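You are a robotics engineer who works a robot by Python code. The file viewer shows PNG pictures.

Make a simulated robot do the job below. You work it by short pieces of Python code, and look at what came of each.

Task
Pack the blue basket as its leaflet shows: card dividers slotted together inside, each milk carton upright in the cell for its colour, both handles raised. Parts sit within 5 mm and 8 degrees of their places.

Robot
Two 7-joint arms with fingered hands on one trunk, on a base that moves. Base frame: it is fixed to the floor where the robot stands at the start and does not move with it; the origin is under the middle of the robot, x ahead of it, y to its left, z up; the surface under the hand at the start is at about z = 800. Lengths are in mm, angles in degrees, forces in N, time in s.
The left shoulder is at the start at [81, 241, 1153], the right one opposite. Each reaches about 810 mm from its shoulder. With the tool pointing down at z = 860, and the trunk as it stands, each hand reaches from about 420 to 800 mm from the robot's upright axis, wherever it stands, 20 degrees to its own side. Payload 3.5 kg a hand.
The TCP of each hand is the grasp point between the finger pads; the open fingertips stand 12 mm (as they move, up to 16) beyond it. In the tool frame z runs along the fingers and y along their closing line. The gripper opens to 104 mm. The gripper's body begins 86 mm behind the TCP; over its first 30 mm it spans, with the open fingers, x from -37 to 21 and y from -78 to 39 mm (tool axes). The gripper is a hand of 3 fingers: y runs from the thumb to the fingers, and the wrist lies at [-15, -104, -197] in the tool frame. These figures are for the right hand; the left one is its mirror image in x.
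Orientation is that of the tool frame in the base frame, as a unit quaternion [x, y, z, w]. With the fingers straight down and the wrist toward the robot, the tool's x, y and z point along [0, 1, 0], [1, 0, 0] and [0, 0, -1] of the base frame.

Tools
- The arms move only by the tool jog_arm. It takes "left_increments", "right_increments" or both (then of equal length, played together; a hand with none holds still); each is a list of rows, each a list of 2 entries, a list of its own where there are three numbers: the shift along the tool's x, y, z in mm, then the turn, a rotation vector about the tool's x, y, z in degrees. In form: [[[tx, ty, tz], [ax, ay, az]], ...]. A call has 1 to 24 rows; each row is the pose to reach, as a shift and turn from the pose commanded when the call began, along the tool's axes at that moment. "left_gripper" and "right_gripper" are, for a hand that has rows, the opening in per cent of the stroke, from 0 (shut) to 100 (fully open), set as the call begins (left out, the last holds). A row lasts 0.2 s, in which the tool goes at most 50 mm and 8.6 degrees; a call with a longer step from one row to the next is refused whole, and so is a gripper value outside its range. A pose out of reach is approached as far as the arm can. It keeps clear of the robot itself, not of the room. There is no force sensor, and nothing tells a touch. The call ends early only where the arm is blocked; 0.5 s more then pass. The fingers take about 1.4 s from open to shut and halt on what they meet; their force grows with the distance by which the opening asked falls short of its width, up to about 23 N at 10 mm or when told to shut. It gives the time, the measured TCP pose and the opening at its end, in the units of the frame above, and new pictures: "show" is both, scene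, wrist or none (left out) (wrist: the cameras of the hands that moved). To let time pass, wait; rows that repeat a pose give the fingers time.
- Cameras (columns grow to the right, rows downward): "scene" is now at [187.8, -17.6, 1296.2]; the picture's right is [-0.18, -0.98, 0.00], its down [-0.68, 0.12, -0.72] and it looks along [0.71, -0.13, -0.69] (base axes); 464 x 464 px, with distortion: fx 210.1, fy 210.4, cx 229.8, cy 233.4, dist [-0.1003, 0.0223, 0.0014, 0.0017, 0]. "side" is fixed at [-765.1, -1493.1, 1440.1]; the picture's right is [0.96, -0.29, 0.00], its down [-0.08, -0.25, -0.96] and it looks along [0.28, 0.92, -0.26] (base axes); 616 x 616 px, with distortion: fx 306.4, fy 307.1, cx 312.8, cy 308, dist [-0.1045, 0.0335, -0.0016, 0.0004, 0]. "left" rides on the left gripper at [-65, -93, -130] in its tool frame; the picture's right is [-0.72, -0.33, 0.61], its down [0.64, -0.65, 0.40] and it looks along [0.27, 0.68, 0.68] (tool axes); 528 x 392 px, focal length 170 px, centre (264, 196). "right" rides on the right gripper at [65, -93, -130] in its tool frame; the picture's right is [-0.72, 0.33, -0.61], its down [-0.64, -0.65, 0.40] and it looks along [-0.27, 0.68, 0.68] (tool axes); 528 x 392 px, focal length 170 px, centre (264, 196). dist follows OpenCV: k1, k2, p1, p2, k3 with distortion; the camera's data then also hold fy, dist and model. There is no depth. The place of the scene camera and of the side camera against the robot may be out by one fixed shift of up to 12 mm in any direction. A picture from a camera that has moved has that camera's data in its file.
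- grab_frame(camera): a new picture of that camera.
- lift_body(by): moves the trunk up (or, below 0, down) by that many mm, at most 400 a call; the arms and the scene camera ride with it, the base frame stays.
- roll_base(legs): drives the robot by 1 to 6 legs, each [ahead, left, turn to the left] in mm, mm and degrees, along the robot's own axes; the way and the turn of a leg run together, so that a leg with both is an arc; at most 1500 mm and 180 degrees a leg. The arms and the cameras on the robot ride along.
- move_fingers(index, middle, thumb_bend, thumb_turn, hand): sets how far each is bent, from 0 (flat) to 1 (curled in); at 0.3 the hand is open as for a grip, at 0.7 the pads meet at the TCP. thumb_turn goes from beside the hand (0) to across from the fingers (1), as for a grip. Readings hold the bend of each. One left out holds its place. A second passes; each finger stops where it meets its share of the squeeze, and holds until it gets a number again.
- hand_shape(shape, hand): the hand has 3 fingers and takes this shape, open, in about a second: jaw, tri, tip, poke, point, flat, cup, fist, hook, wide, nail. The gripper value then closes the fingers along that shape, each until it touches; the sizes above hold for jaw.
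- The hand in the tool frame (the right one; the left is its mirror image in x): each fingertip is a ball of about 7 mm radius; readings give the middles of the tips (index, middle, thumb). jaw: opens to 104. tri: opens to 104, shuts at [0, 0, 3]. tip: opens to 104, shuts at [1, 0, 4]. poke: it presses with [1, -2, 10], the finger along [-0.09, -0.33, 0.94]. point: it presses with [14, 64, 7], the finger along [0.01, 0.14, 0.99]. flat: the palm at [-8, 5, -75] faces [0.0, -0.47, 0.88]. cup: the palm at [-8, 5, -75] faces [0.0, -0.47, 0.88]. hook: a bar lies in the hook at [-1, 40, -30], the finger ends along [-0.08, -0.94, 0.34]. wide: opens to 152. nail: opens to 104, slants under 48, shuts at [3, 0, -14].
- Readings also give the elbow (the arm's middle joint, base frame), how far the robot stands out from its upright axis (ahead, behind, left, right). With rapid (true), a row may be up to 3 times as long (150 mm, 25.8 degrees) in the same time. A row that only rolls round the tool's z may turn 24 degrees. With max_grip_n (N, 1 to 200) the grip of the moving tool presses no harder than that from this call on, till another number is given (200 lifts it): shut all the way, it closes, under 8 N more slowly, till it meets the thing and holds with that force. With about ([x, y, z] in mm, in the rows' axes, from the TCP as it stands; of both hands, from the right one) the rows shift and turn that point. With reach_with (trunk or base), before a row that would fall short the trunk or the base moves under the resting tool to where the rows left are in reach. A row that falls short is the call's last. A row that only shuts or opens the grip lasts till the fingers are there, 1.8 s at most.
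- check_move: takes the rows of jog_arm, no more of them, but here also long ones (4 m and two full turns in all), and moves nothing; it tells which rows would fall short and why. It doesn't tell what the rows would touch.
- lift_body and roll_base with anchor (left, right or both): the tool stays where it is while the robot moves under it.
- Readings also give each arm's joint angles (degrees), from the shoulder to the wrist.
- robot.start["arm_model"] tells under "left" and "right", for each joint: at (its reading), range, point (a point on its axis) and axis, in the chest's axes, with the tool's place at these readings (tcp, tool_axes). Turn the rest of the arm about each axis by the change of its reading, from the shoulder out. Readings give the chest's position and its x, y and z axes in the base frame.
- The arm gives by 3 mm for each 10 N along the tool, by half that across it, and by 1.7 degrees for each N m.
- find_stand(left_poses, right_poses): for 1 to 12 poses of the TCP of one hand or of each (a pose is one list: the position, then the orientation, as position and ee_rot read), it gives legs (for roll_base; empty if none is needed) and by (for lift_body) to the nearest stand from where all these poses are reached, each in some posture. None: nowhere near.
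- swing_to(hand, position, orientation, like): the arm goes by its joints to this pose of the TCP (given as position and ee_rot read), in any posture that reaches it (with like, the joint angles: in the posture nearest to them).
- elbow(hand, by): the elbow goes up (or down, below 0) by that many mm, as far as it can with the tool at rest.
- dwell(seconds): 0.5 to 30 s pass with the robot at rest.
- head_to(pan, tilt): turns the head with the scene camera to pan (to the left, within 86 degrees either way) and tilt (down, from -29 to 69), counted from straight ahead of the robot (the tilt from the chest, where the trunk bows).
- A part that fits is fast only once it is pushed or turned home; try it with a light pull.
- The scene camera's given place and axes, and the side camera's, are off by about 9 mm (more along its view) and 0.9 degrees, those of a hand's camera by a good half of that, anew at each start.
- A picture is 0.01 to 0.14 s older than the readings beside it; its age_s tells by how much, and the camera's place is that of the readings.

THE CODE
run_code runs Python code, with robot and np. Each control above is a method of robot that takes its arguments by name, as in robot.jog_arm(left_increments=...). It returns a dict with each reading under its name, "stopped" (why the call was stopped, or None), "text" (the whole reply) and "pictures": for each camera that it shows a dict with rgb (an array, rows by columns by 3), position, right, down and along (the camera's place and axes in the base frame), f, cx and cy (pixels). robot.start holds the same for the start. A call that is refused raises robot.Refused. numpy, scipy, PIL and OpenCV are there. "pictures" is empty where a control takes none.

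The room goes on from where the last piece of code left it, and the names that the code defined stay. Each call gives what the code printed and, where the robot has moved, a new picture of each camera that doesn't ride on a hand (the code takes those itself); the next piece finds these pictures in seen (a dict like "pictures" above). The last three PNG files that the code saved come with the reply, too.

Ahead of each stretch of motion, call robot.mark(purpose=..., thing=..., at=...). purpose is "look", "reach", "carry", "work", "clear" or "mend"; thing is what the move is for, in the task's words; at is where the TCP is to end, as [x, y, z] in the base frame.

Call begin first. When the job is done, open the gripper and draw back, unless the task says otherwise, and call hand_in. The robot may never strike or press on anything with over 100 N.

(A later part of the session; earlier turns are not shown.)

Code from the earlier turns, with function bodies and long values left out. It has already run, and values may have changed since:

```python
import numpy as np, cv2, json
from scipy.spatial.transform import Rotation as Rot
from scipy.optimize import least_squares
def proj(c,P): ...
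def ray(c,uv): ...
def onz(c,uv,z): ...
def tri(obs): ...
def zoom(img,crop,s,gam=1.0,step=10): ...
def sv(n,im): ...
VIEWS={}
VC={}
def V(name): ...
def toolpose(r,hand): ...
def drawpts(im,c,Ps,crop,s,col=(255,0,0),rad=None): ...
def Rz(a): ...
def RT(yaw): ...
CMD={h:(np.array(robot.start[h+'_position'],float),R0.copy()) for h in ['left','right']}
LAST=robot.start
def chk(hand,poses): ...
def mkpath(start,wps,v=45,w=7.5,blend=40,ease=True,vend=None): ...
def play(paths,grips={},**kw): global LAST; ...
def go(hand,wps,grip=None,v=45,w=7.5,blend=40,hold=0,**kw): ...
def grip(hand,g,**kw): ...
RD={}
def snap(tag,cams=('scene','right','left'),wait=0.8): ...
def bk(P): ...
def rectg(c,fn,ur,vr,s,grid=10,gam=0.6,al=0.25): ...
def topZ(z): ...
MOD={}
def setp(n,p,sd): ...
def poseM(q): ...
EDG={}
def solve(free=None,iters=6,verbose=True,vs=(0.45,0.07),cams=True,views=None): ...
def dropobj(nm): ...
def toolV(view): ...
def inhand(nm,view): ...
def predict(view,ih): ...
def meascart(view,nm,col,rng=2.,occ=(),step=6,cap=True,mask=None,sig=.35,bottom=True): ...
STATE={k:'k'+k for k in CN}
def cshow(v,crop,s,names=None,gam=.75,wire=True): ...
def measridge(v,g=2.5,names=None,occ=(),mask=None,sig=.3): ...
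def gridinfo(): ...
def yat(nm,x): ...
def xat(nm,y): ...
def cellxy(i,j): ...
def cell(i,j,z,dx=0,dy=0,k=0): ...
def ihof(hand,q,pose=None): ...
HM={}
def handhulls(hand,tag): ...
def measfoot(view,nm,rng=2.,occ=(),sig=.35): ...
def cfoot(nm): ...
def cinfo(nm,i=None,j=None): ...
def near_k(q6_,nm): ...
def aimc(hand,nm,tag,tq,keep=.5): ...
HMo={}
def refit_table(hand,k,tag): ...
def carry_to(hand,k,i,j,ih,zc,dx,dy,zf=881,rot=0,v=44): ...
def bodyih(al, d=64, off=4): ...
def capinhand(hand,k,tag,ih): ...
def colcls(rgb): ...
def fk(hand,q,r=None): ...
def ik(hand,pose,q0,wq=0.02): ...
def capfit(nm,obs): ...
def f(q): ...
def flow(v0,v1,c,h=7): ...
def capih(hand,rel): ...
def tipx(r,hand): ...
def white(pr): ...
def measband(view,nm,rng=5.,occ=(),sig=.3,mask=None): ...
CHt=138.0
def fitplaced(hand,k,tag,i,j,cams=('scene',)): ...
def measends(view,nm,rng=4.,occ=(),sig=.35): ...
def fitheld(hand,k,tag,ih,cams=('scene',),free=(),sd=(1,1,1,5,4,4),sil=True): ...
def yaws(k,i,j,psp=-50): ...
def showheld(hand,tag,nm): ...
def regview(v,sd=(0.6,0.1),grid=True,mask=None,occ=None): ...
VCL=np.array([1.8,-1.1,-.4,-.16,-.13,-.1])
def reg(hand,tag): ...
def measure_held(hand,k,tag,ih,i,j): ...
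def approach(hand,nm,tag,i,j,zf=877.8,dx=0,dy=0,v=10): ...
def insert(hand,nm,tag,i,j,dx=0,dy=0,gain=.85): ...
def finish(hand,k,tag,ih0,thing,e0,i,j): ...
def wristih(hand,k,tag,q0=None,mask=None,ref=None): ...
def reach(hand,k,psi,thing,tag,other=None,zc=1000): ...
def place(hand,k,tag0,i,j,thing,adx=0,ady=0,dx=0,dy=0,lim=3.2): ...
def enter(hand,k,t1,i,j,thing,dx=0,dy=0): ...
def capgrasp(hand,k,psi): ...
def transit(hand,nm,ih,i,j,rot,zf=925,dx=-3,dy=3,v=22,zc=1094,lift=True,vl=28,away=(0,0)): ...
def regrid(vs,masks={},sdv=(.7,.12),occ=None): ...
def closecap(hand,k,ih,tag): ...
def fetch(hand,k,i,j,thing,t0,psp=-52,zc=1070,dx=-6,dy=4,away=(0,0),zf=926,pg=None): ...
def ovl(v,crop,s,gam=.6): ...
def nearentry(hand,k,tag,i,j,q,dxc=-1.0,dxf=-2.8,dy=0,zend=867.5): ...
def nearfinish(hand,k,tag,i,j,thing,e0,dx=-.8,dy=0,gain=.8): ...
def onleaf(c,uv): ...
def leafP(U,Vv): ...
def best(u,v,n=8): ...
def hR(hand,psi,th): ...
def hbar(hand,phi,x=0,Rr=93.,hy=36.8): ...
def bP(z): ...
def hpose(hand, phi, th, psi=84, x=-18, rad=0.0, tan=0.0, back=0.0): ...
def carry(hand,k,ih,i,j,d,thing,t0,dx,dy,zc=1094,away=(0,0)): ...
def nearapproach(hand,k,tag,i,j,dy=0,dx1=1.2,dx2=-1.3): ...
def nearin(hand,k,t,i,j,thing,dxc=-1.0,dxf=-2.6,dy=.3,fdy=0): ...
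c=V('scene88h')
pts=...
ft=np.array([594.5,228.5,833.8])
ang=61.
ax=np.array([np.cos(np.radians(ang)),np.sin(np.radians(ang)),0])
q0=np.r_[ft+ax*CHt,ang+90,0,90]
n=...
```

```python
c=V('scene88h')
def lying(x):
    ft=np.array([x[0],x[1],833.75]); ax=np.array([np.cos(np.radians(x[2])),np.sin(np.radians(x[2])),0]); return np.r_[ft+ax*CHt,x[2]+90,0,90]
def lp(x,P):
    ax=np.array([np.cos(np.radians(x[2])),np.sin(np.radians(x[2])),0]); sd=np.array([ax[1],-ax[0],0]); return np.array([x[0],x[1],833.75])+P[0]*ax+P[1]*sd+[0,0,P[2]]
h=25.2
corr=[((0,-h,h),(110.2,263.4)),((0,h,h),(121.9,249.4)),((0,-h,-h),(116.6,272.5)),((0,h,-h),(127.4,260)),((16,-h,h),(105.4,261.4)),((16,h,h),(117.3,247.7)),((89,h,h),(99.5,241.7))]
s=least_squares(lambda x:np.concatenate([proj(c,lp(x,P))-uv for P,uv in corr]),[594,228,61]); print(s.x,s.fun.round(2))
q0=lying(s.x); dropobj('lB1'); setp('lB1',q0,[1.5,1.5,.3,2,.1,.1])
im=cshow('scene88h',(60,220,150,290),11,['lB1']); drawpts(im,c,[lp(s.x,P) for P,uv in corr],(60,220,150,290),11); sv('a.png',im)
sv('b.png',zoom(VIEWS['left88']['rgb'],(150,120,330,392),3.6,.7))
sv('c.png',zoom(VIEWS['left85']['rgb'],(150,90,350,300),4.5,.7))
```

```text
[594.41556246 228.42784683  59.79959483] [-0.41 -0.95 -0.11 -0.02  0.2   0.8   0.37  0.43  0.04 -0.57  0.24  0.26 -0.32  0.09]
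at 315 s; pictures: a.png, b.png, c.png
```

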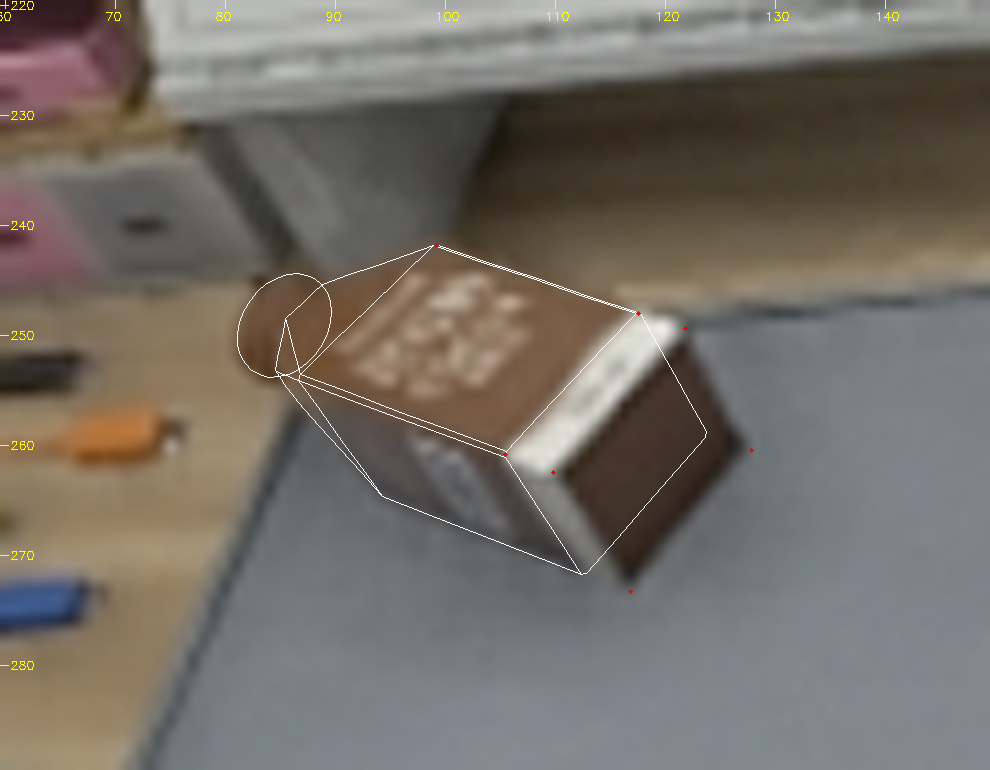

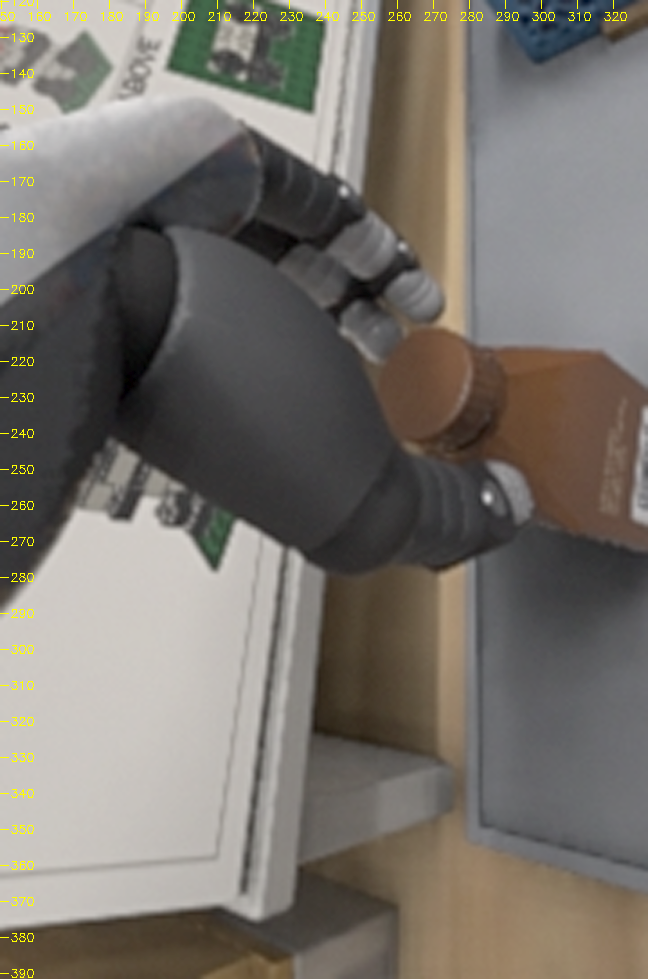

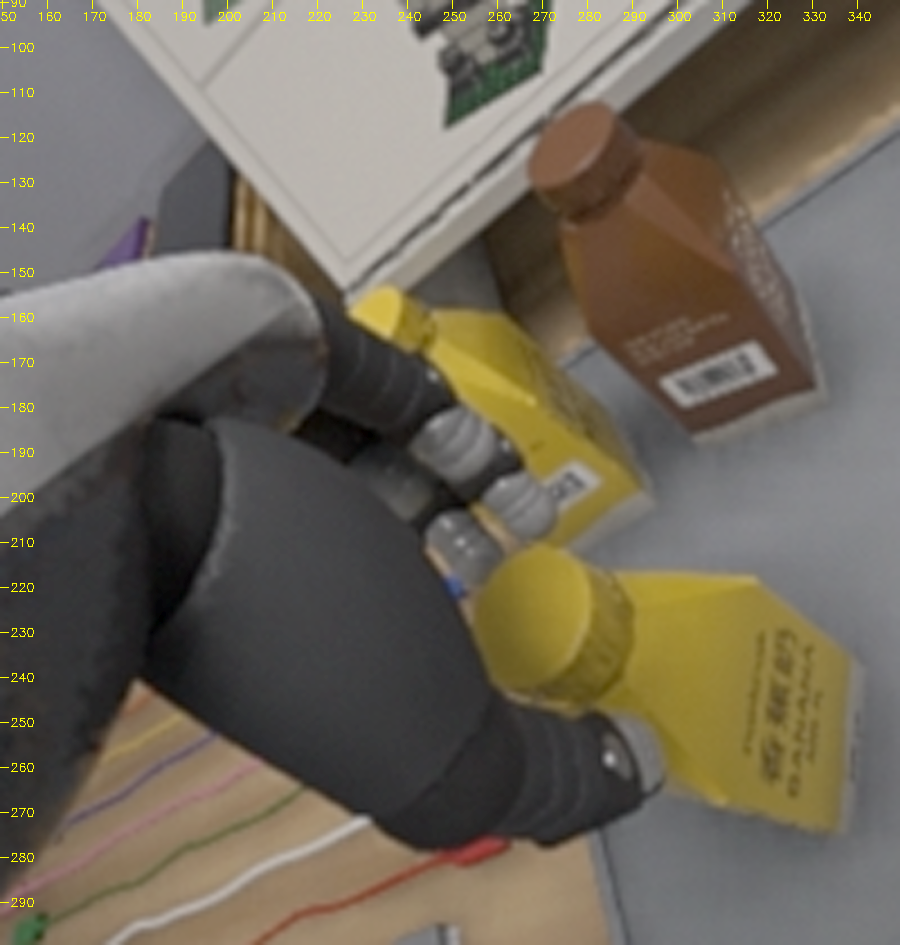

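```python
def lineplane(v,a,b):
    c=V(v); n=np.cross(ray(c,np.array(a,float)),ray(c,np.array(b,float))); n/=np.linalg.norm(n); return n,n@np.array(c['position'])
def edge(obs,ys=(150,250,340)):
    A=[lineplane(*o) for o in obs]
    for y in ys:
        M=np.array([[n[0],n[2]] for n,d in A]); b=np.array([d-n[1]*y for n,d in A]); x=np.linalg.lstsq(M,b,rcond=None)[0]; print(y,x.round(1),(M@x-b).round(1))
print('lower front'); edge([('left88',(231.5,371),(255,130)),('scene88h',(76,230.5),(150,224)),('left85',(243,157),(316,90))])
print('corner',tri([(V('left88'),np.array((223,375.))),(V('scene88h'),np.array((74.5,227.5)))]))
print('corner low',tri([(V('left88'),np.array((231.5,371.))),(V('scene88h'),np.array((76,230.5)))]))
for uv in ((275.5,333),(274.5,345)): print('leg',onz(V('left88'),np.array(uv),803.))
print('mat corner',onz(V('left88'),np.array((279.5,354)),804.),onz(V('left88'),np.array((279,150)),804.))
print(V('left88')['position'],V('left85')['position'])
```

```text
lower front
150 [665.5 900.8] [ 0.9 -1.3  0.5]
250 [688.6 885.3] [-0.1  0.1 -0.1]
340 [709.4 871.3] [-1.   1.5 -0.5]
corner (array([686.33652873, 353.75528804, 905.30219869]), [array([-0.1,  0. ]), array([-0.,  0.])])
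corner low (array([683.05187765, 352.36785438, 896.55494315]), [array([0.4, 0.2]), array([ 0. , -0.1])])
leg [692.0411624  332.89913559 803.        ]
leg [694.50881018 346.75985989 803.        ]
mat corner [685.77259739 355.29112442 804.        ] [662.37418044 -25.86782543 804.        ]
[ 508.93042307  289.02452805 1067.35747394] [ 386.56235426  220.73850599 1067.02995848]
at 315 s; pictures: none, as the robot has not moved
```

```python
FT=np.array([594.4,228.4,833.75]); AN=59.8
def handsph(g):
    # left hand, spheres (tool frame); g = gap between the pads
    t=g/2+7; k=np.clip(g/104,0,1); S=[]
    for x0,x1 in ((-6,-14),(11,15)):
        ch=[((x0,t,3.5),7),(((x0*2+x1)/3,24+40*k,-15),9),(((x0+x1)/2,38+26*k,-40),10),((x1,33,-78),12)]
        for (a,ra),(b,rb) in zip(ch[:-1],ch[1:]):
            for u in np.linspace(0,1,5): S.append(np.r_[np.array(a)*(1-u)+np.array(b)*u,ra*(1-u)+rb*u])
    ch=[((0,-t,3),7),((0,-24-36*k,-20),11),((0,-24-22*k,-55),19),((0,-35,-95),25)]
    for (a,ra),(b,rb) in zip(ch[:-1],ch[1:]):
        for u in np.linspace(0,1,5): S.append(np.r_[np.array(a)*(1-u)+np.array(b)*u,ra*(1-u)+rb*u])
    S+=[[8,10,-100,29],[8,-20,-115,30],[10,-55,-140,40],[15,-104,-197,50],[-65,-93,-130,24]]
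    return np.array(S,float)
def ledged(P):
    u=(P[:,0]-(683+0.0577*(P[:,1]-353))); z=P[:,2]
    d1=np.hypot(np.maximum(-u,0),np.maximum(np.maximum(895-z,z-906),0))
    s=(u-5)*.5+(z-905)*.866; n=-(u-5)*.866+(z-905)*.5
    return np.minimum(d1,np.where(s>0,n,1e3))
def clear(pose,g):
    S=handsph(g); P=S[:,:3]@pose[1].T+pose[0]; return (ledged(P)-S[:,3]).min(),(P[:,2]-S[:,3]-808).min()
def lgrasp(l,be,ga,up=3,ft=None,an=None):
    ft=FT if ft is None else ft; an=AN if an is None else an
    a=np.array([np.cos(np.radians(an)),np.sin(np.radians(an)),0]); s=np.array([a[1],-a[0],0])
    R=RT(an-90); R=Rot.from_rotvec(-s*np.radians(be)).as_matrix()@R
    R=Rot.from_rotvec(-a*np.radians(ga)).as_matrix()@R
    return ft+a*l+[0,0,up],R
for l in (45,55):
  for be in (20,25):
    for ga in (0,10,15,20):
        g=lgrasp(l,be,ga); print(l,be,ga,'z',g[1][:,2].round(2),'y',g[1][:,1].round(2),np.round(clear(g,68),1),np.round(clear(g,52),1))
for ga in (0,8): print(np.round(clear(lgrasp(25,0,ga),70),1))
```

```text
45 20 0 z [-0.17 -0.3  -0.94] y [ 0.86 -0.5  -0.  ] [-1.7 14.7] [-0.8 14.7]
45 20 10 z [-0.03 -0.38 -0.93] y [ 0.85 -0.5   0.17] [ 3.  11.9] [ 5.4 13.2]
45 20 15 z [ 0.04 -0.42 -0.91] y [ 0.83 -0.49  0.26] [4.9 8.4] [ 7.6 10.5]
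45 20 20 z [ 0.11 -0.46 -0.88] y [ 0.81 -0.47  0.34] [5.6 5.1] [9.2 7.8]
45 25 0 z [-0.21 -0.37 -0.91] y [ 0.86 -0.5  -0.  ] [-3.6 13.9] [-2.7 13.9]
45 25 10 z [-0.08 -0.44 -0.89] y [ 0.85 -0.5   0.17] [ 2.2 12. ] [ 4.  13.3]
45 25 15 z [-0.01 -0.48 -0.88] y [ 0.83 -0.49  0.26] [4.  8.5] [ 6.6 10.6]
45 25 20 z [ 0.06 -0.52 -0.85] y [ 0.81 -0.47  0.34] [5.4 5.2] [8.8 7.9]
55 20 0 z [-0.17 -0.3  -0.94] y [ 0.86 -0.5  -0.  ] [-6.2 14.7] [-5.3 14.7]
55 20 10 z [-0.03 -0.38 -0.93] y [ 0.85 -0.5   0.17] [-0.4 11.9] [ 1.3 13.2]
55 20 15 z [ 0.04 -0.42 -0.91] y [ 0.83 -0.49  0.26] [0.7 8.4] [ 3.4 10.5]
55 20 20 z [ 0.11 -0.46 -0.88] y [ 0.81 -0.47  0.34] [2.  5.1] [5.5 7.8]
55 25 0 z [-0.21 -0.37 -0.91] y [ 0.86 -0.5  -0.  ] [-7.7 13.9] [-7.  13.9]
55 25 10 z [-0.08 -0.44 -0.89] y [ 0.85 -0.5   0.17] [-2.1 12. ] [-0.3 13.3]
55 25 15 z [-0.01 -0.48 -0.88] y [ 0.83 -0.49  0.26] [0.4 8.5] [ 2.9 10.6]
55 25 20 z [ 0.06 -0.52 -0.85] y [ 0.81 -0.47  0.34] [2.2 5.2] [4.9 7.9]
[10.8 18.2]
[12.8 12.9]
at 315 s; pictures: none, as the robot has not moved
```

```python
g1=lgrasp(24,0,5,up=4)
h1=(g1[0]-g1[1][:,2]*48+[-3,0,0],g1[1])
p,R=CMD['left']
pa1=mkpath((p,R),[(np.array([575,235,1000.]),g1[1]),h1],v=46,w=8,blend=40)
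print([round(clear(x,70)[0]) for x in pa1],[round(clear((h1[0]*(1-u)+g1[0]*u,g1[1]),70)[0]) for u in np.linspace(0,1,6)])
print(chk('left',pa1[::2]+[h1,g1]))
# later stand-up
ft2=FT+[-75,-5,0]
g2=lgrasp(58,23,0,up=3,ft=ft2); print(clear(g2,70))
def standpose(g,ft,an,dest,dyaw,u,zl=0):
    a=np.array([np.cos(np.radians(an)),np.sin(np.radians(an)),0]); s=np.array([a[1],-a[0],0])
    D=Rz(dyaw*u)@Rot.from_rotvec(s*np.pi/2*u).as_matrix()
    off=g[0]-ft; pe=np.r_[dest,808+zl]+Rz(dyaw)@Rot.from_rotvec(s*np.pi/2).as_matrix()@off
    return g[0]*(1-u)+pe*u,D@g[1]
q=np.array(LAST['left_joint angles'],float)
for x in pa1+[g1,g2]: q,e=ik('left',x,q)
print(q.round(),e)
for dyaw in (0,-20,-35):
    qq=q.copy(); print(dyaw)
    for u in np.linspace(0,1,9):
        x=standpose(g2,ft2,AN,(540,250),dyaw,u); qq,e=ik('left',x,qq)
        if u in (.5,1): print('  ',x[0].round(),x[1][:,2].round(2),qq.round(),round(e,1),fk('left',qq)[2].round(),(x[0]+x[1]@[15,-104,-197]).round(),np.round(clear(x,52)))
```

```text
[210, 199, 184, 170, 156, 141, 127, 113, 97, 74, 41, 24, 18] [18, 16, 13, 11, 10, 12]
every row is in reach
left fingertips at the last pose, as now bent (base frame): [[607.0, 241.0, 833.0], [613.0, 257.0, 834.0], [607.0, 249.0, 835.0]]
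(np.float64(62.62996771380992), np.float64(14.230190599534467))
[ 75.  60. -81.  83. 112. -44. -16.] 0.017550406066871832
0
   [544. 260. 851.] [ 0.19  0.32 -0.93] [ 78.  58. -85. 115.  35. -61.  33.] 0.0 [ 255.  480. 1085.] [ 424.  261. 1040.] [80. 31.]
   [538. 247. 866.] [ 0.46  0.8  -0.39] [  75.   39. -102.  117.   -9.  -99.   33.] 0.0 [ 307.  410. 1041.] [360. 148. 957.] [95. 25.]
-20
   [543. 261. 851.] [ 0.24  0.29 -0.93] [ 78.  61. -85. 114.  40. -52.  21.] 0.0 [ 243.  490. 1090.] [ 425.  282. 1040.] [85. 31.]
   [538. 248. 866.] [ 0.71  0.59 -0.39] [ 67.  54. -95. 125. -20. -73.  24.] 0.0 [ 248.  468. 1041.] [336. 216. 957.] [106.  25.]
-35
   [543. 261. 851.] [ 0.28  0.25 -0.93] [ 78.  62. -86. 113.  47. -46.  10.] 0.0 [ 236.  495. 1094.] [ 429.  298. 1040.] [90. 31.]
   [537. 249. 866.] [ 0.84  0.39 -0.39] [ 60.  64. -87. 125. -24. -49.  20.] 0.0 [ 204.  499. 1051.] [334. 270. 957.] [112.  25.]
at 315 s; pictures: scene, side
```

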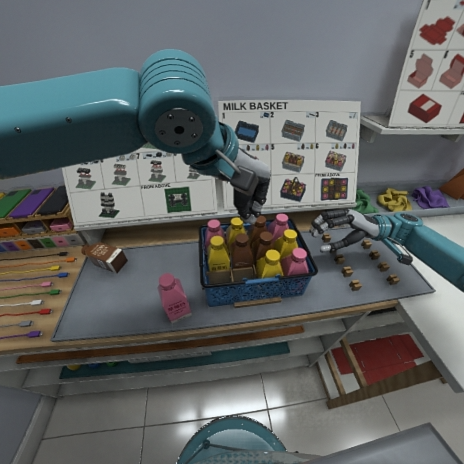

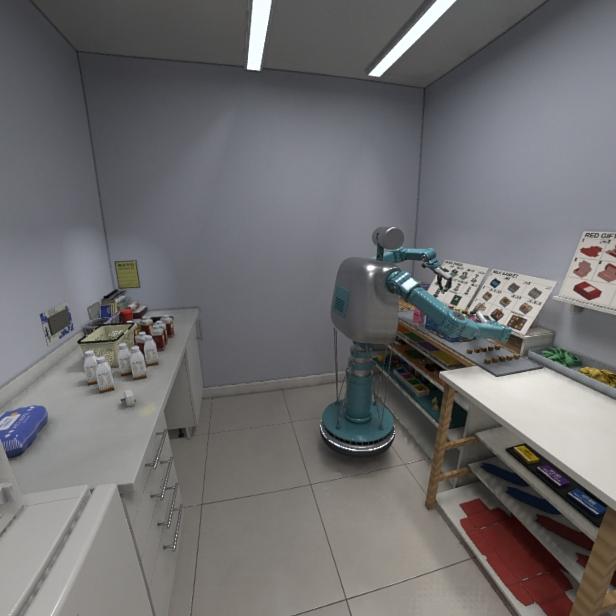

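```python
robot.mark(purpose='mend',thing='fallen brown milk carton',at=g1[0].round().tolist())
r=play({'left':pa1},{'left':68}); snap('89',cams=('scene','left'),wait=.6); VC['left89']=VCL.copy()
for g_ in (3,2,1.3):
    n=meascart('left89','lB1','B',g_,(),step=4,mask=HMo['left'],bottom=False); solve(free=['lB1'],cams=False,verbose=0,iters=3)
print(n,MOD['lB1']['p'].round(1),MOD['lB1']['post'].round(2),bk(cfoot('lB1')))
im=cshow('left89',(170,120,400,380),4,['lB1']); drawpts(im,V('left89'),[lp(np.r_[bk(cfoot('lB1'))[:2],MOD['lB1']['p'][3]-90],P) for P,uv in corr],(170,120,400,380),4); sv('a.png',im)
```

```text
left pos [599.6 250.3 883.7] err [-0.3 -0.9 -1.9] [-0.19 -0.16 -0.26] yaw -30.45 gap 70.6 tips [[-5.6, 41.5, 3.8], [11.2, 42.0, 4.1], [0.1, -43.8, 2.1]] 
   q [92.2, 55.8, -95.2, 93.8, 75.7, -37.4, 13.6] elbow [271.0, 470.4, 1127.6]
t 317.8 stopped None chest [61.1, -0.1, 1158.4] base [3.6, -0.2, -0.0]
15 [661.8 347.4 833.8 150.2  -0.   90. ] [0.6  0.71 0.27 0.17 0.1  0.1 ] [593.47555419 228.31675497 833.87148792]
at 318 s; pictures: scene, side, a.png
```

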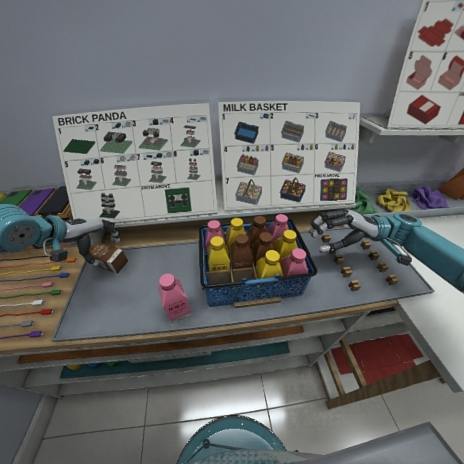

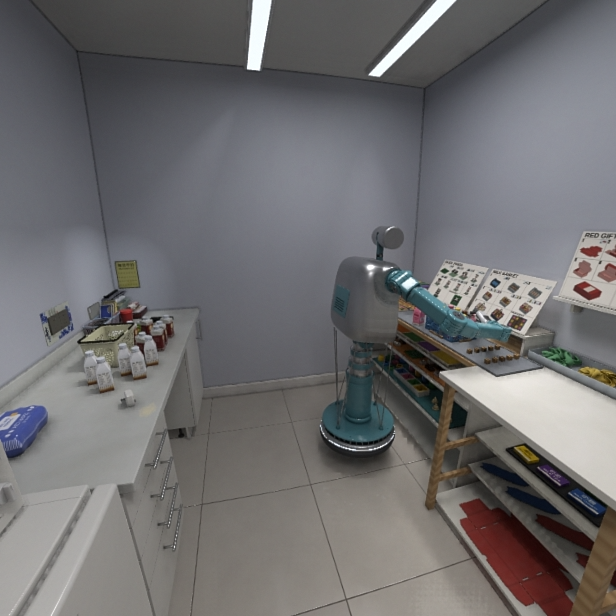

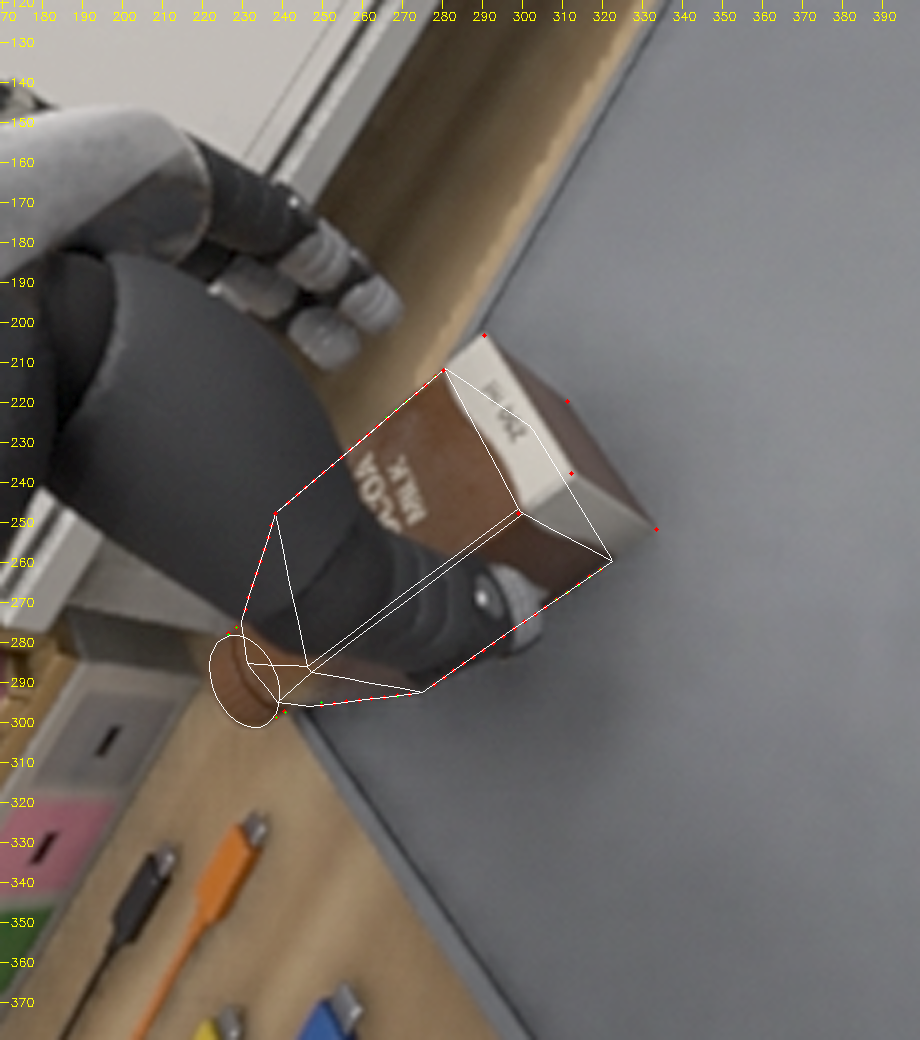

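```python
FT=np.array([593.5,228.3,833.75]); AN=60.2
g1=lgrasp(24,0,5,up=5)
r=go('left',[g1],v=20)
r=grip('left',30)
if 40<r['left_finger_gap']<56:
    d_=np.array([-68,-16,0.])
    robot.mark(purpose='mend',thing='fallen brown milk carton',at=(g1[0]+d_).round().tolist())
    r=go('left',[(g1[0]+d_+[0,0,.5],g1[1])],v=24)
snap('90',cams=('scene','left'),wait=.6); VC['left90']=VCL.copy()
q=MOD['lB1']['p'].copy(); q[:3]+=toolV('left90')[0]-g1[0]; q[2]=833.75
dropobj('lB1'); setp('lB1',q,[3,3,1,4,1,1])
for g_ in (4,3,2,1.3):
    n=meascart('left90','lB1','B',g_,(),step=4,mask=HM['left']|HMo['left'],bottom=True); n2=meascart('scene90','lB1','B',g_*.6,handhulls('left','90'),step=4); solve(free=['lB1'],cams=False,verbose=0,iters=3)
print(n,n2,MOD['lB1']['p'].round(1),MOD['lB1']['post'].round(2),bk(cfoot('lB1')))
im=cshow('left90',(150,150,400,392),4,['lB1']); drawpts(im,V('left90'),[lp(np.r_[bk(cfoot('lB1'))[:2],MOD['lB1']['p'][3]-90],P) for P,uv in corr],(150,150,400,392),4); sv('a.png',im)
sv('b.png',cshow('scene90',(60,230,150,300),11,['lB1']))
```

```text
left pos [604.4 247.2 837.5] err [-1.  -1.9 -1.2] [-0.27 -0.05 -0.15] yaw -29.93 gap 70.6 tips [[-5.6, 41.5, 3.8], [11.2, 42.0, 4.1], [0.1, -43.8, 2.1]] 
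   q [86.8, 52.8, -95.8, 89.4, 72.0, -32.5, 14.8] elbow [281.7, 462.0, 1105.8]
t 318.9 stopped None chest [61.1, -0.2, 1158.4] base [3.6, -0.2, -0.0]
left pos [604.2 247.2 837.2] err [-1.2 -1.9 -1.5] [-0.27 -0.05 -0.15] yaw -29.93 gap 45.1 tips [[-5.3, 29.6, 4.1], [10.0, 30.2, 3.5], [-0.1, -31.5, 2.6]] 
   q [86.8, 52.8, -95.8, 89.4, 71.9, -32.6, 14.8] elbow [281.7, 462.0, 1105.8]
t 320.1 stopped None chest [61.2, -0.2, 1158.4] base [3.6, -0.2, -0.0]
left pos [539.1 233.  838.7] err [ 1.7 -0.1 -0.5] [-0.05 -0.19 -0.14] yaw -29.94 gap 42.8 tips [[-6.3, 29.1, 4.3], [10.0, 30.2, 3.5], [1.1, -30.7, 3.0]] 
   q [85.8, 61.3, -96.7, 108.4, 54.7, -35.8, 33.1] elbow [245.9, 491.1, 1107.1]
t 321.6 stopped None chest [61.8, -0.2, 1154.3] base [3.6, -0.2, -0.0]
13 0 [597.  329.8 834.9 148.9  -0.1  90.2] [1.17 1.14 0.73 0.52 0.94 0.94] [526.12623931 212.23102548 835.39079248]
at 322 s; pictures: scene, side, a.png, b.png
```

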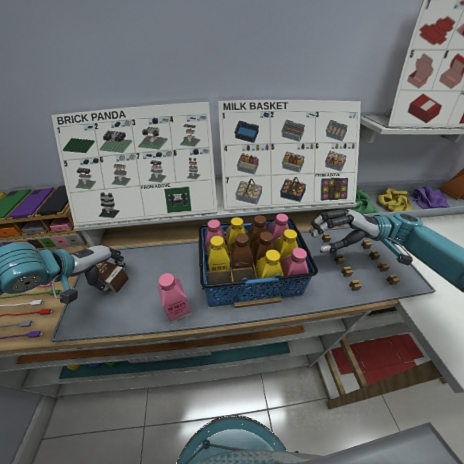

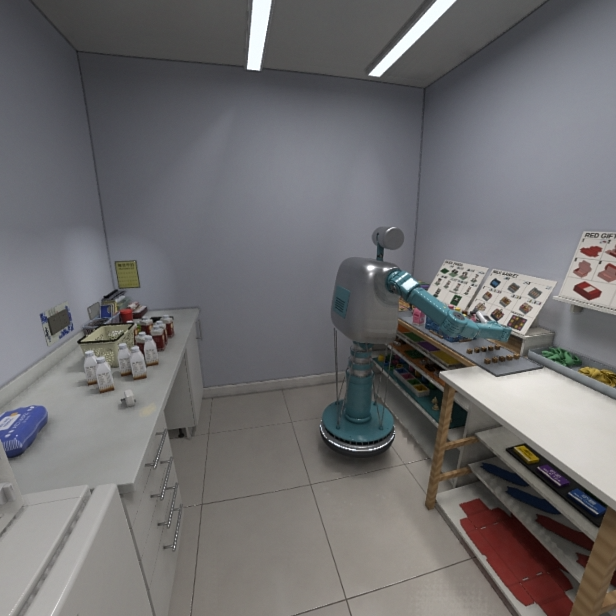

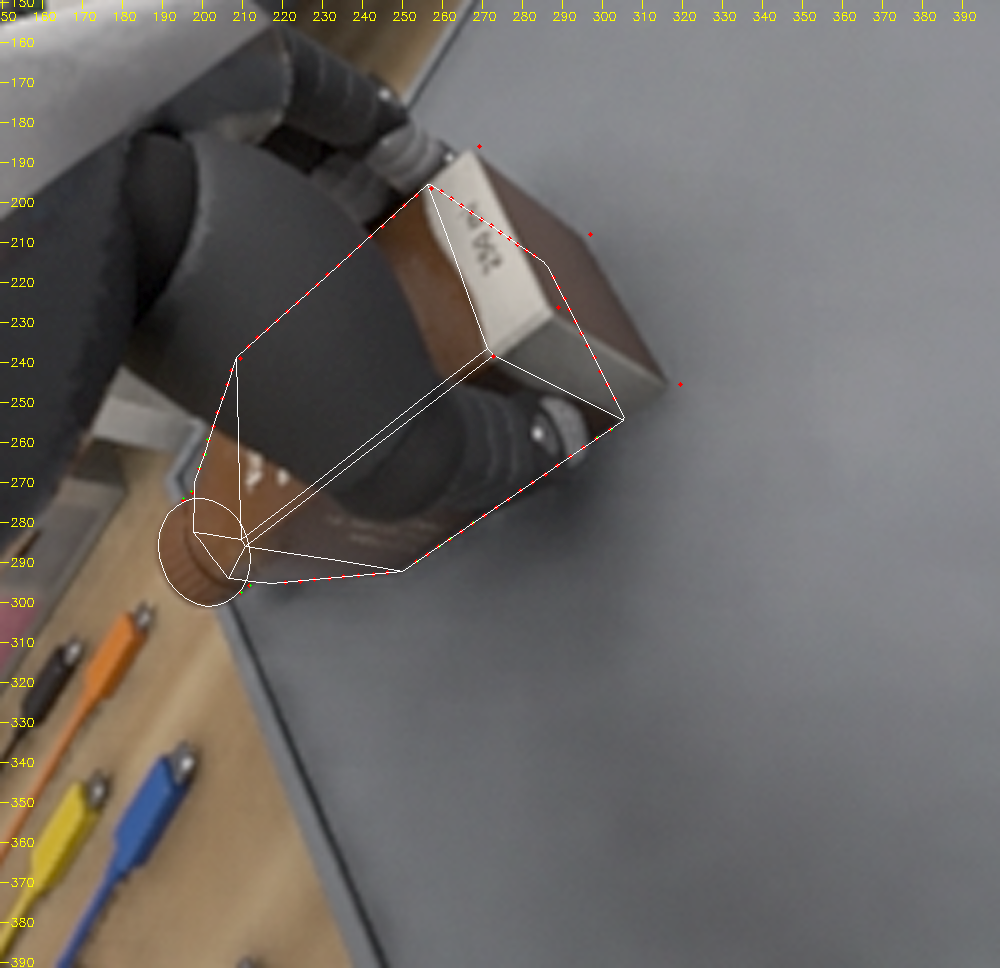

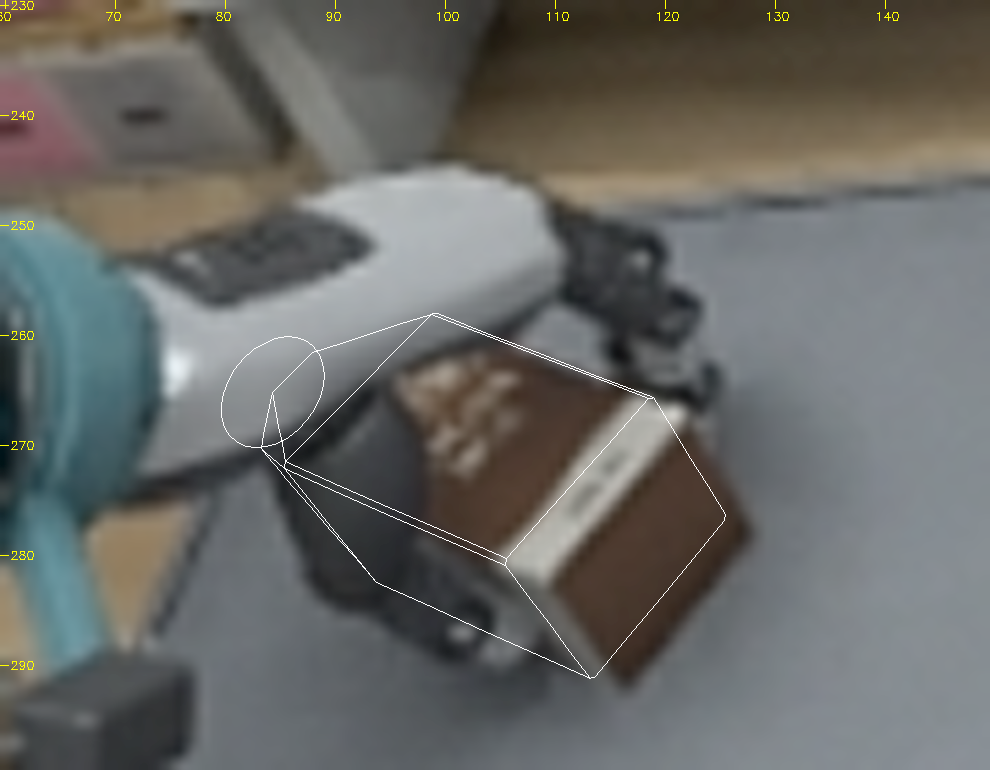

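```python
FT=np.array([527.6,213.8,833.75]); AN=59.5
g2=lgrasp(59,23,0,up=3.5)
p,R=CMD['left']
pa=[(p,R)]+mkpath((p,R),[g2],v=14,w=6)
print(len(pa),[np.round(clear(x,68)).tolist() for x in pa[::2]])
robot.mark(purpose='mend',thing='fallen brown milk carton',at=g2[0].round().tolist())
r=play({'left':pa},{'left':65})
snap('91',cams=('scene','left'),wait=.6); VC['left91']=VCL.copy()
dropobj('lB1'); setp('lB1',lying(np.r_[FT[:2],AN]),[2,2,.3,2,.1,.1])
def footfit(view,nm,obs):
    c=V(view); x0=np.r_[bk(cfoot(nm))[:2],MOD[nm]['p'][3]-90]
    s=least_squares(lambda x:np.concatenate([proj(c,lp(x,P))-uv for P,uv in obs]),x0); return s.x,s.fun.round(2)
im=cshow('left91',(150,130,400,392),4,['lB1']); drawpts(im,V('left91'),[lp(np.r_[FT[:2],AN],P) for P,uv in corr],(150,130,400,392),4); sv('a.png',im)
im=cshow('scene91',(60,230,150,300),11,['lB1']); drawpts(im,V('scene91'),[lp(np.r_[FT[:2],AN],P) for P,uv in corr],(60,230,150,300),11); sv('b.png',im)
```

```text
7 [[78.0, 18.0], [70.0, 18.0], [59.0, 17.0], [54.0, 15.0]]
left pos [557.8 265.3 836.8] err [ 0.3  0.7 -0.5] [-0.17 -0.27 -0.23] yaw -30.73 gap 67.0 tips [[-5.8, 40.6, 3.6], [10.8, 41.1, 4.7], [-0.1, -42.4, 3.2]] 
   q [81.3, 57.3, -89.1, 80.3, 117.3, -41.7, -18.8] elbow [260.9, 478.8, 1091.3]
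t 324.1 stopped None chest [61.0, 0.5, 1156.7] base [3.6, -0.2, -0.0]
at 324 s; pictures: scene, side, a.png, b.png
```

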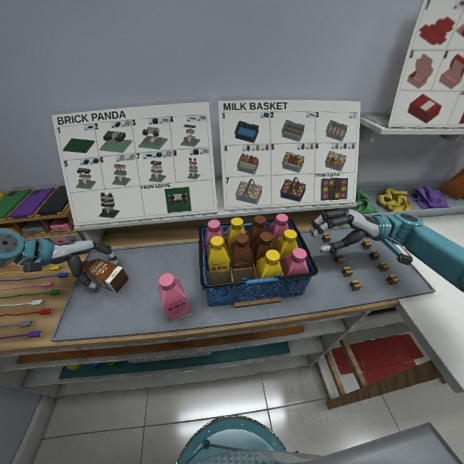

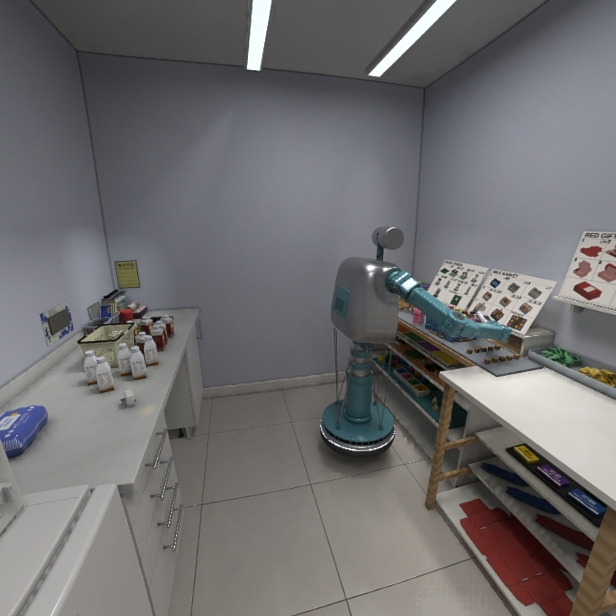

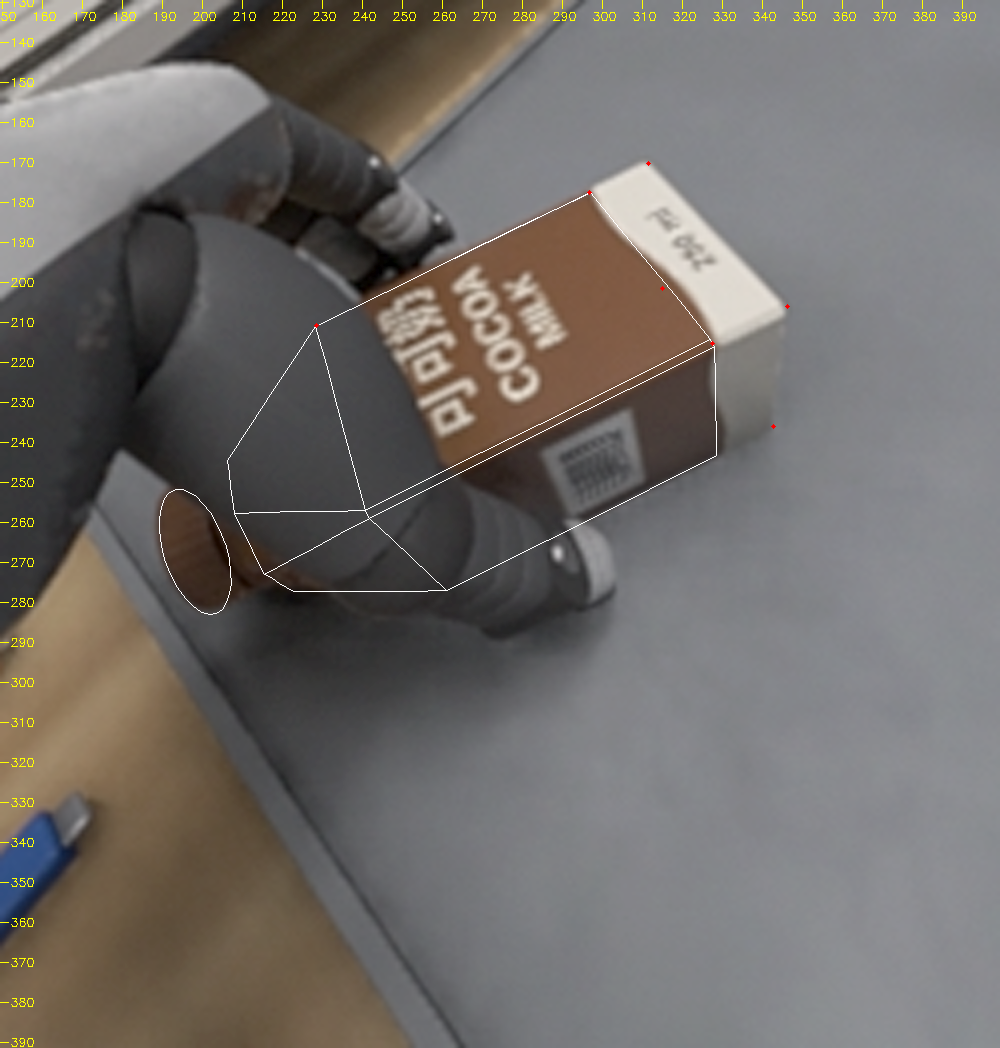

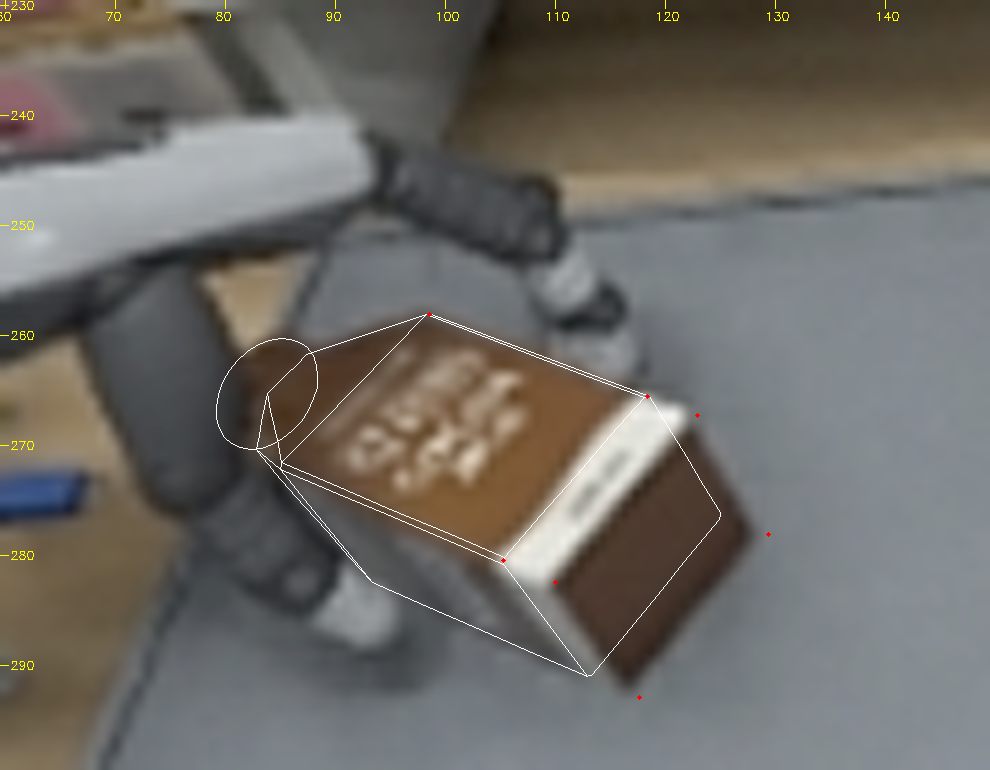

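```python
DEST=np.array([540.,168]); DY=-45
def standpath(n=20):
    out=[]
    for k in range(1,n+1):
        s=k/n; e=s*s*(3-2*s); u=np.clip((s-.1)/.9,0,1); u=u*u*(3-2*u)*.6+u*.4
        P,R=standpose(g2,FT,AN,DEST,DY,u,zl=12)
        z=g2[0][2]+(886-g2[0][2])*(1-(1-min(s/.45,1))**2)-7*np.clip((s-.7)/.3,0,1)
        out.append((np.r_[P[:2],z],R))
    return out
ps=standpath(); q=np.array(LAST['left_joint angles'],float)
ihb=(g2[1].T@(MOD['lB1']['p'][:3]-g2[0]),g2[1].T@poseM(MOD['lB1']['p'])[1])
prev=g2
for P,R in ps:
    q,e=ik('left',(P,R),q); cp_=P+R@ihb[0]; Rc=R@ihb[1]; low=min((cp_+Rc@np.array([a,b,c_]))[2] for a in(-26,26) for b in(-26,26) for c_ in(-138,-49))
    S=handsph(50); X=S[:,:3]@R.T+P; dP2=(np.hypot(np.maximum(np.hypot(X[:,0]-430.7,X[:,1]-64.7)-36,0),np.maximum(X[:,2]-946,0))-S[:,3]).min()
    print(P.round(),round(np.degrees(Rot.from_matrix(R@prev[1].T).magnitude()),1),q.round(),round(e,1),'low',round(low-808,1),np.round(clear((P,R),50)),round(dP2)); prev=(P,R)
print(chk('left',ps))
```

```text
[558. 265. 847.] 0.0 [ 83.  58. -89.  81. 117. -43. -17.] 0.0 low 10.0 [55. 25.] 188
[558. 265. 857.] 0.0 [ 84.  58. -89.  82. 116. -43. -16.] 0.0 low 19.0 [53. 34.] 190
[557. 262. 864.] 2.8 [ 86.  59. -90.  84. 113. -43. -14.] 0.0 low 24.3 [54. 42.] 186
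[556. 258. 871.] 3.8 [ 88.  59. -92.  87. 108. -43. -11.] 0.0 low 27.6 [55. 49.] 179
[555. 254. 876.] 4.6 [ 90.  59. -93.  90. 103. -43.  -8.] 0.0 low 29.1 [58. 55.] 171
[554. 249. 881.] 5.4 [ 92.  59. -94.  94.  97. -43.  -5.] 0.0 low 29.0 [62. 61.] 161
[553. 243. 884.] 6.0 [ 94.  59. -95.  98.  89. -43.  -2.] 0.0 low 27.5 [66. 65.] 150
[551. 236. 885.] 6.5 [ 95.  58. -96. 102.  81. -43.   2.] 0.0 low 25.0 [72. 67.] 138
[550. 230. 886.] 6.9 [ 95.  58. -97. 106.  72. -44.   5.] 0.0 low 21.6 [77. 67.] 126
[549. 223. 886.] 7.1 [ 95.  58. -97. 110.  62. -44.   9.] 0.0 low 18.2 [82. 66.] 111
[547. 216. 886.] 7.2 [ 93.  57. -97. 114.  52. -46.  11.] 0.0 low 15.4 [87. 66.] 95
[546. 209. 886.] 7.2 [ 92.  57. -98. 117.  43. -47.  14.] 0.0 low 13.5 [91. 65.] 80
[544. 202. 886.] 7.1 [ 90.  57. -98. 121.  33. -48.  15.] 0.0 low 12.3 [96. 65.] 66
[543. 195. 886.] 6.9 [ 87.  56. -98. 123.  23. -50.  16.] 0.0 low 12.0 [99. 64.] 51
[541. 189. 885.] 6.5 [ 84.  56. -98. 125.  14. -50.  17.] 0.0 low 11.3 [101.  63.] 39
[540. 183. 884.] 6.0 [ 81.  56. -98. 126.   5. -50.  17.] 0.0 low 11.1 [104.  62.] 28
[539. 178. 882.] 5.4 [ 79.  56. -99. 126.  -3. -50.  18.] 0.0 low 11.3 [106.  61.] 21
[538. 173. 881.] 4.6 [ 76.  56. -99. 126. -11. -50.  18.] 0.0 low 11.6 [109.  55.] 15
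[537. 170. 880.] 3.8 [ 74.  56. -99. 126. -17. -49.  19.] 0.0 low 11.9 [110.  45.] 11
[537. 167. 879.] 2.8 [ 73.  56. -99. 125. -21. -48.  19.] 0.0 low 12.0 [112.  38.] 9
every row is in reach
left fingertips at the last pose, as now bent (base frame): [[549.0, 128.0, 871.0], [555.0, 130.0, 887.0], [529.0, 209.0, 877.0]]
at 324 s; pictures: scene, side
```

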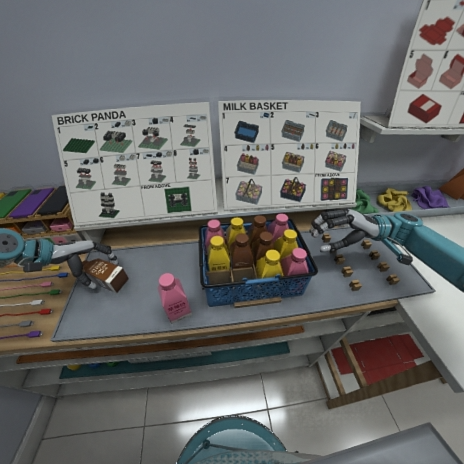

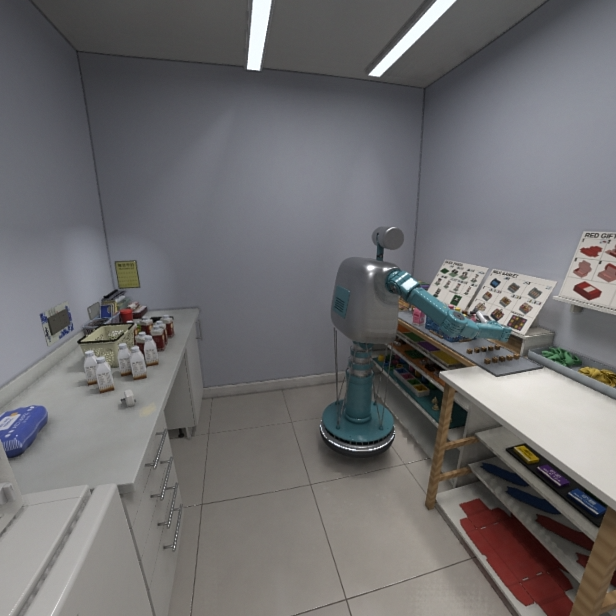

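```python
DEST=np.array([556.,212]); DY=-42
ps=standpath(19); P,R=ps[-1]; S=handsph(70); X=S[:,:3]@R.T+P
print((np.hypot(np.maximum(np.hypot(X[:,0]-430.7,X[:,1]-64.7)-36,0),np.maximum(X[:,2]-946,0))-S[:,3]).min(),clear(ps[-1],70))
robot.mark(purpose='mend',thing='fallen brown milk carton',at=(ps[-1][0]-[0,0,12]).round().tolist())
r=grip('left',0); snap('91g',cams=('left',),wait=0)
if 38<r['left_finger_gap']<56:
    r=play({'left':ps})
snap('92',cams=('scene','left'),wait=.6); VC['left92']=VCL.copy()
print(flow('left91g','left92',(300,205)),flow('left91g','left92',(320,190)))
q=predict('left92',ihb); print(q)
dropobj('h92'); setp('h92',q,[2,2,1.5,3,3,3]); STATE['B1']='h92'
nm=fitheld('left','B1','92',ihb,sd=(2,2,1.5,3,3,3)); print(MOD[nm]['p'].round(1),bk(cfoot(nm)))
sv('a.png',cshow('left92',(150,130,400,330),4,[nm])); sv('b.png',cshow('scene92',(80,200,190,310),9,[nm]))
```

```text
52.07382787006411 (np.float64(93.42087957881323), np.float64(37.96223122919696))
left pos [557.4 265.2 836.3] err [-0.1  0.6 -1. ] [ 0.1  -0.25 -0.17] yaw -30.67 gap 46.7 tips [[-6.4, 28.9, 4.6], [11.1, 30.0, 4.1], [-0.3, -31.9, 3.2]] 
   q [81.3, 57.4, -89.2, 80.4, 117.1, -41.6, -18.6] elbow [260.9, 478.8, 1091.3]
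t 325.4 stopped None chest [60.9, 0.5, 1156.7] base [3.6, -0.2, -0.0]
left pos [552.7 210.1 877.6] err [ 0.  -0.8 -1.4] [ 0.13 -0.04 -0.17] yaw -72.67 gap 42.2 tips [[-6.4, 28.9, 4.6], [11.1, 30.0, 4.1], [-0.3, -31.9, 3.2]] 
   q [73.2, 60.5, -98.8, 122.6, -22.5, -43.7, 22.6] elbow [235.0, 487.4, 1071.9]
t 329.7 stopped None chest [62.1, 1.1, 1157.5] base [3.6, -0.2, -0.0]
[1.64 1.44 0.06] [ 0.04 -0.13  0.9 ]
[557.13725127 211.54990343 956.45367924 107.39747028  -0.07728461  -0.14331842]
bands [2, 0, 0, 0] [('l', ('band', 0), 6, -0.0), ('l', ('band', 2), 9, 0.04), ('l', ('c',), 8, -0.03), ('s', ('c',), 23, 0.07)]
[555.9 212.  957.3 108.3  -0.6  -0. ] [555.56808657 213.32114088 820.04197161]
at 330 s; pictures: scene, side, a.png, b.png
```

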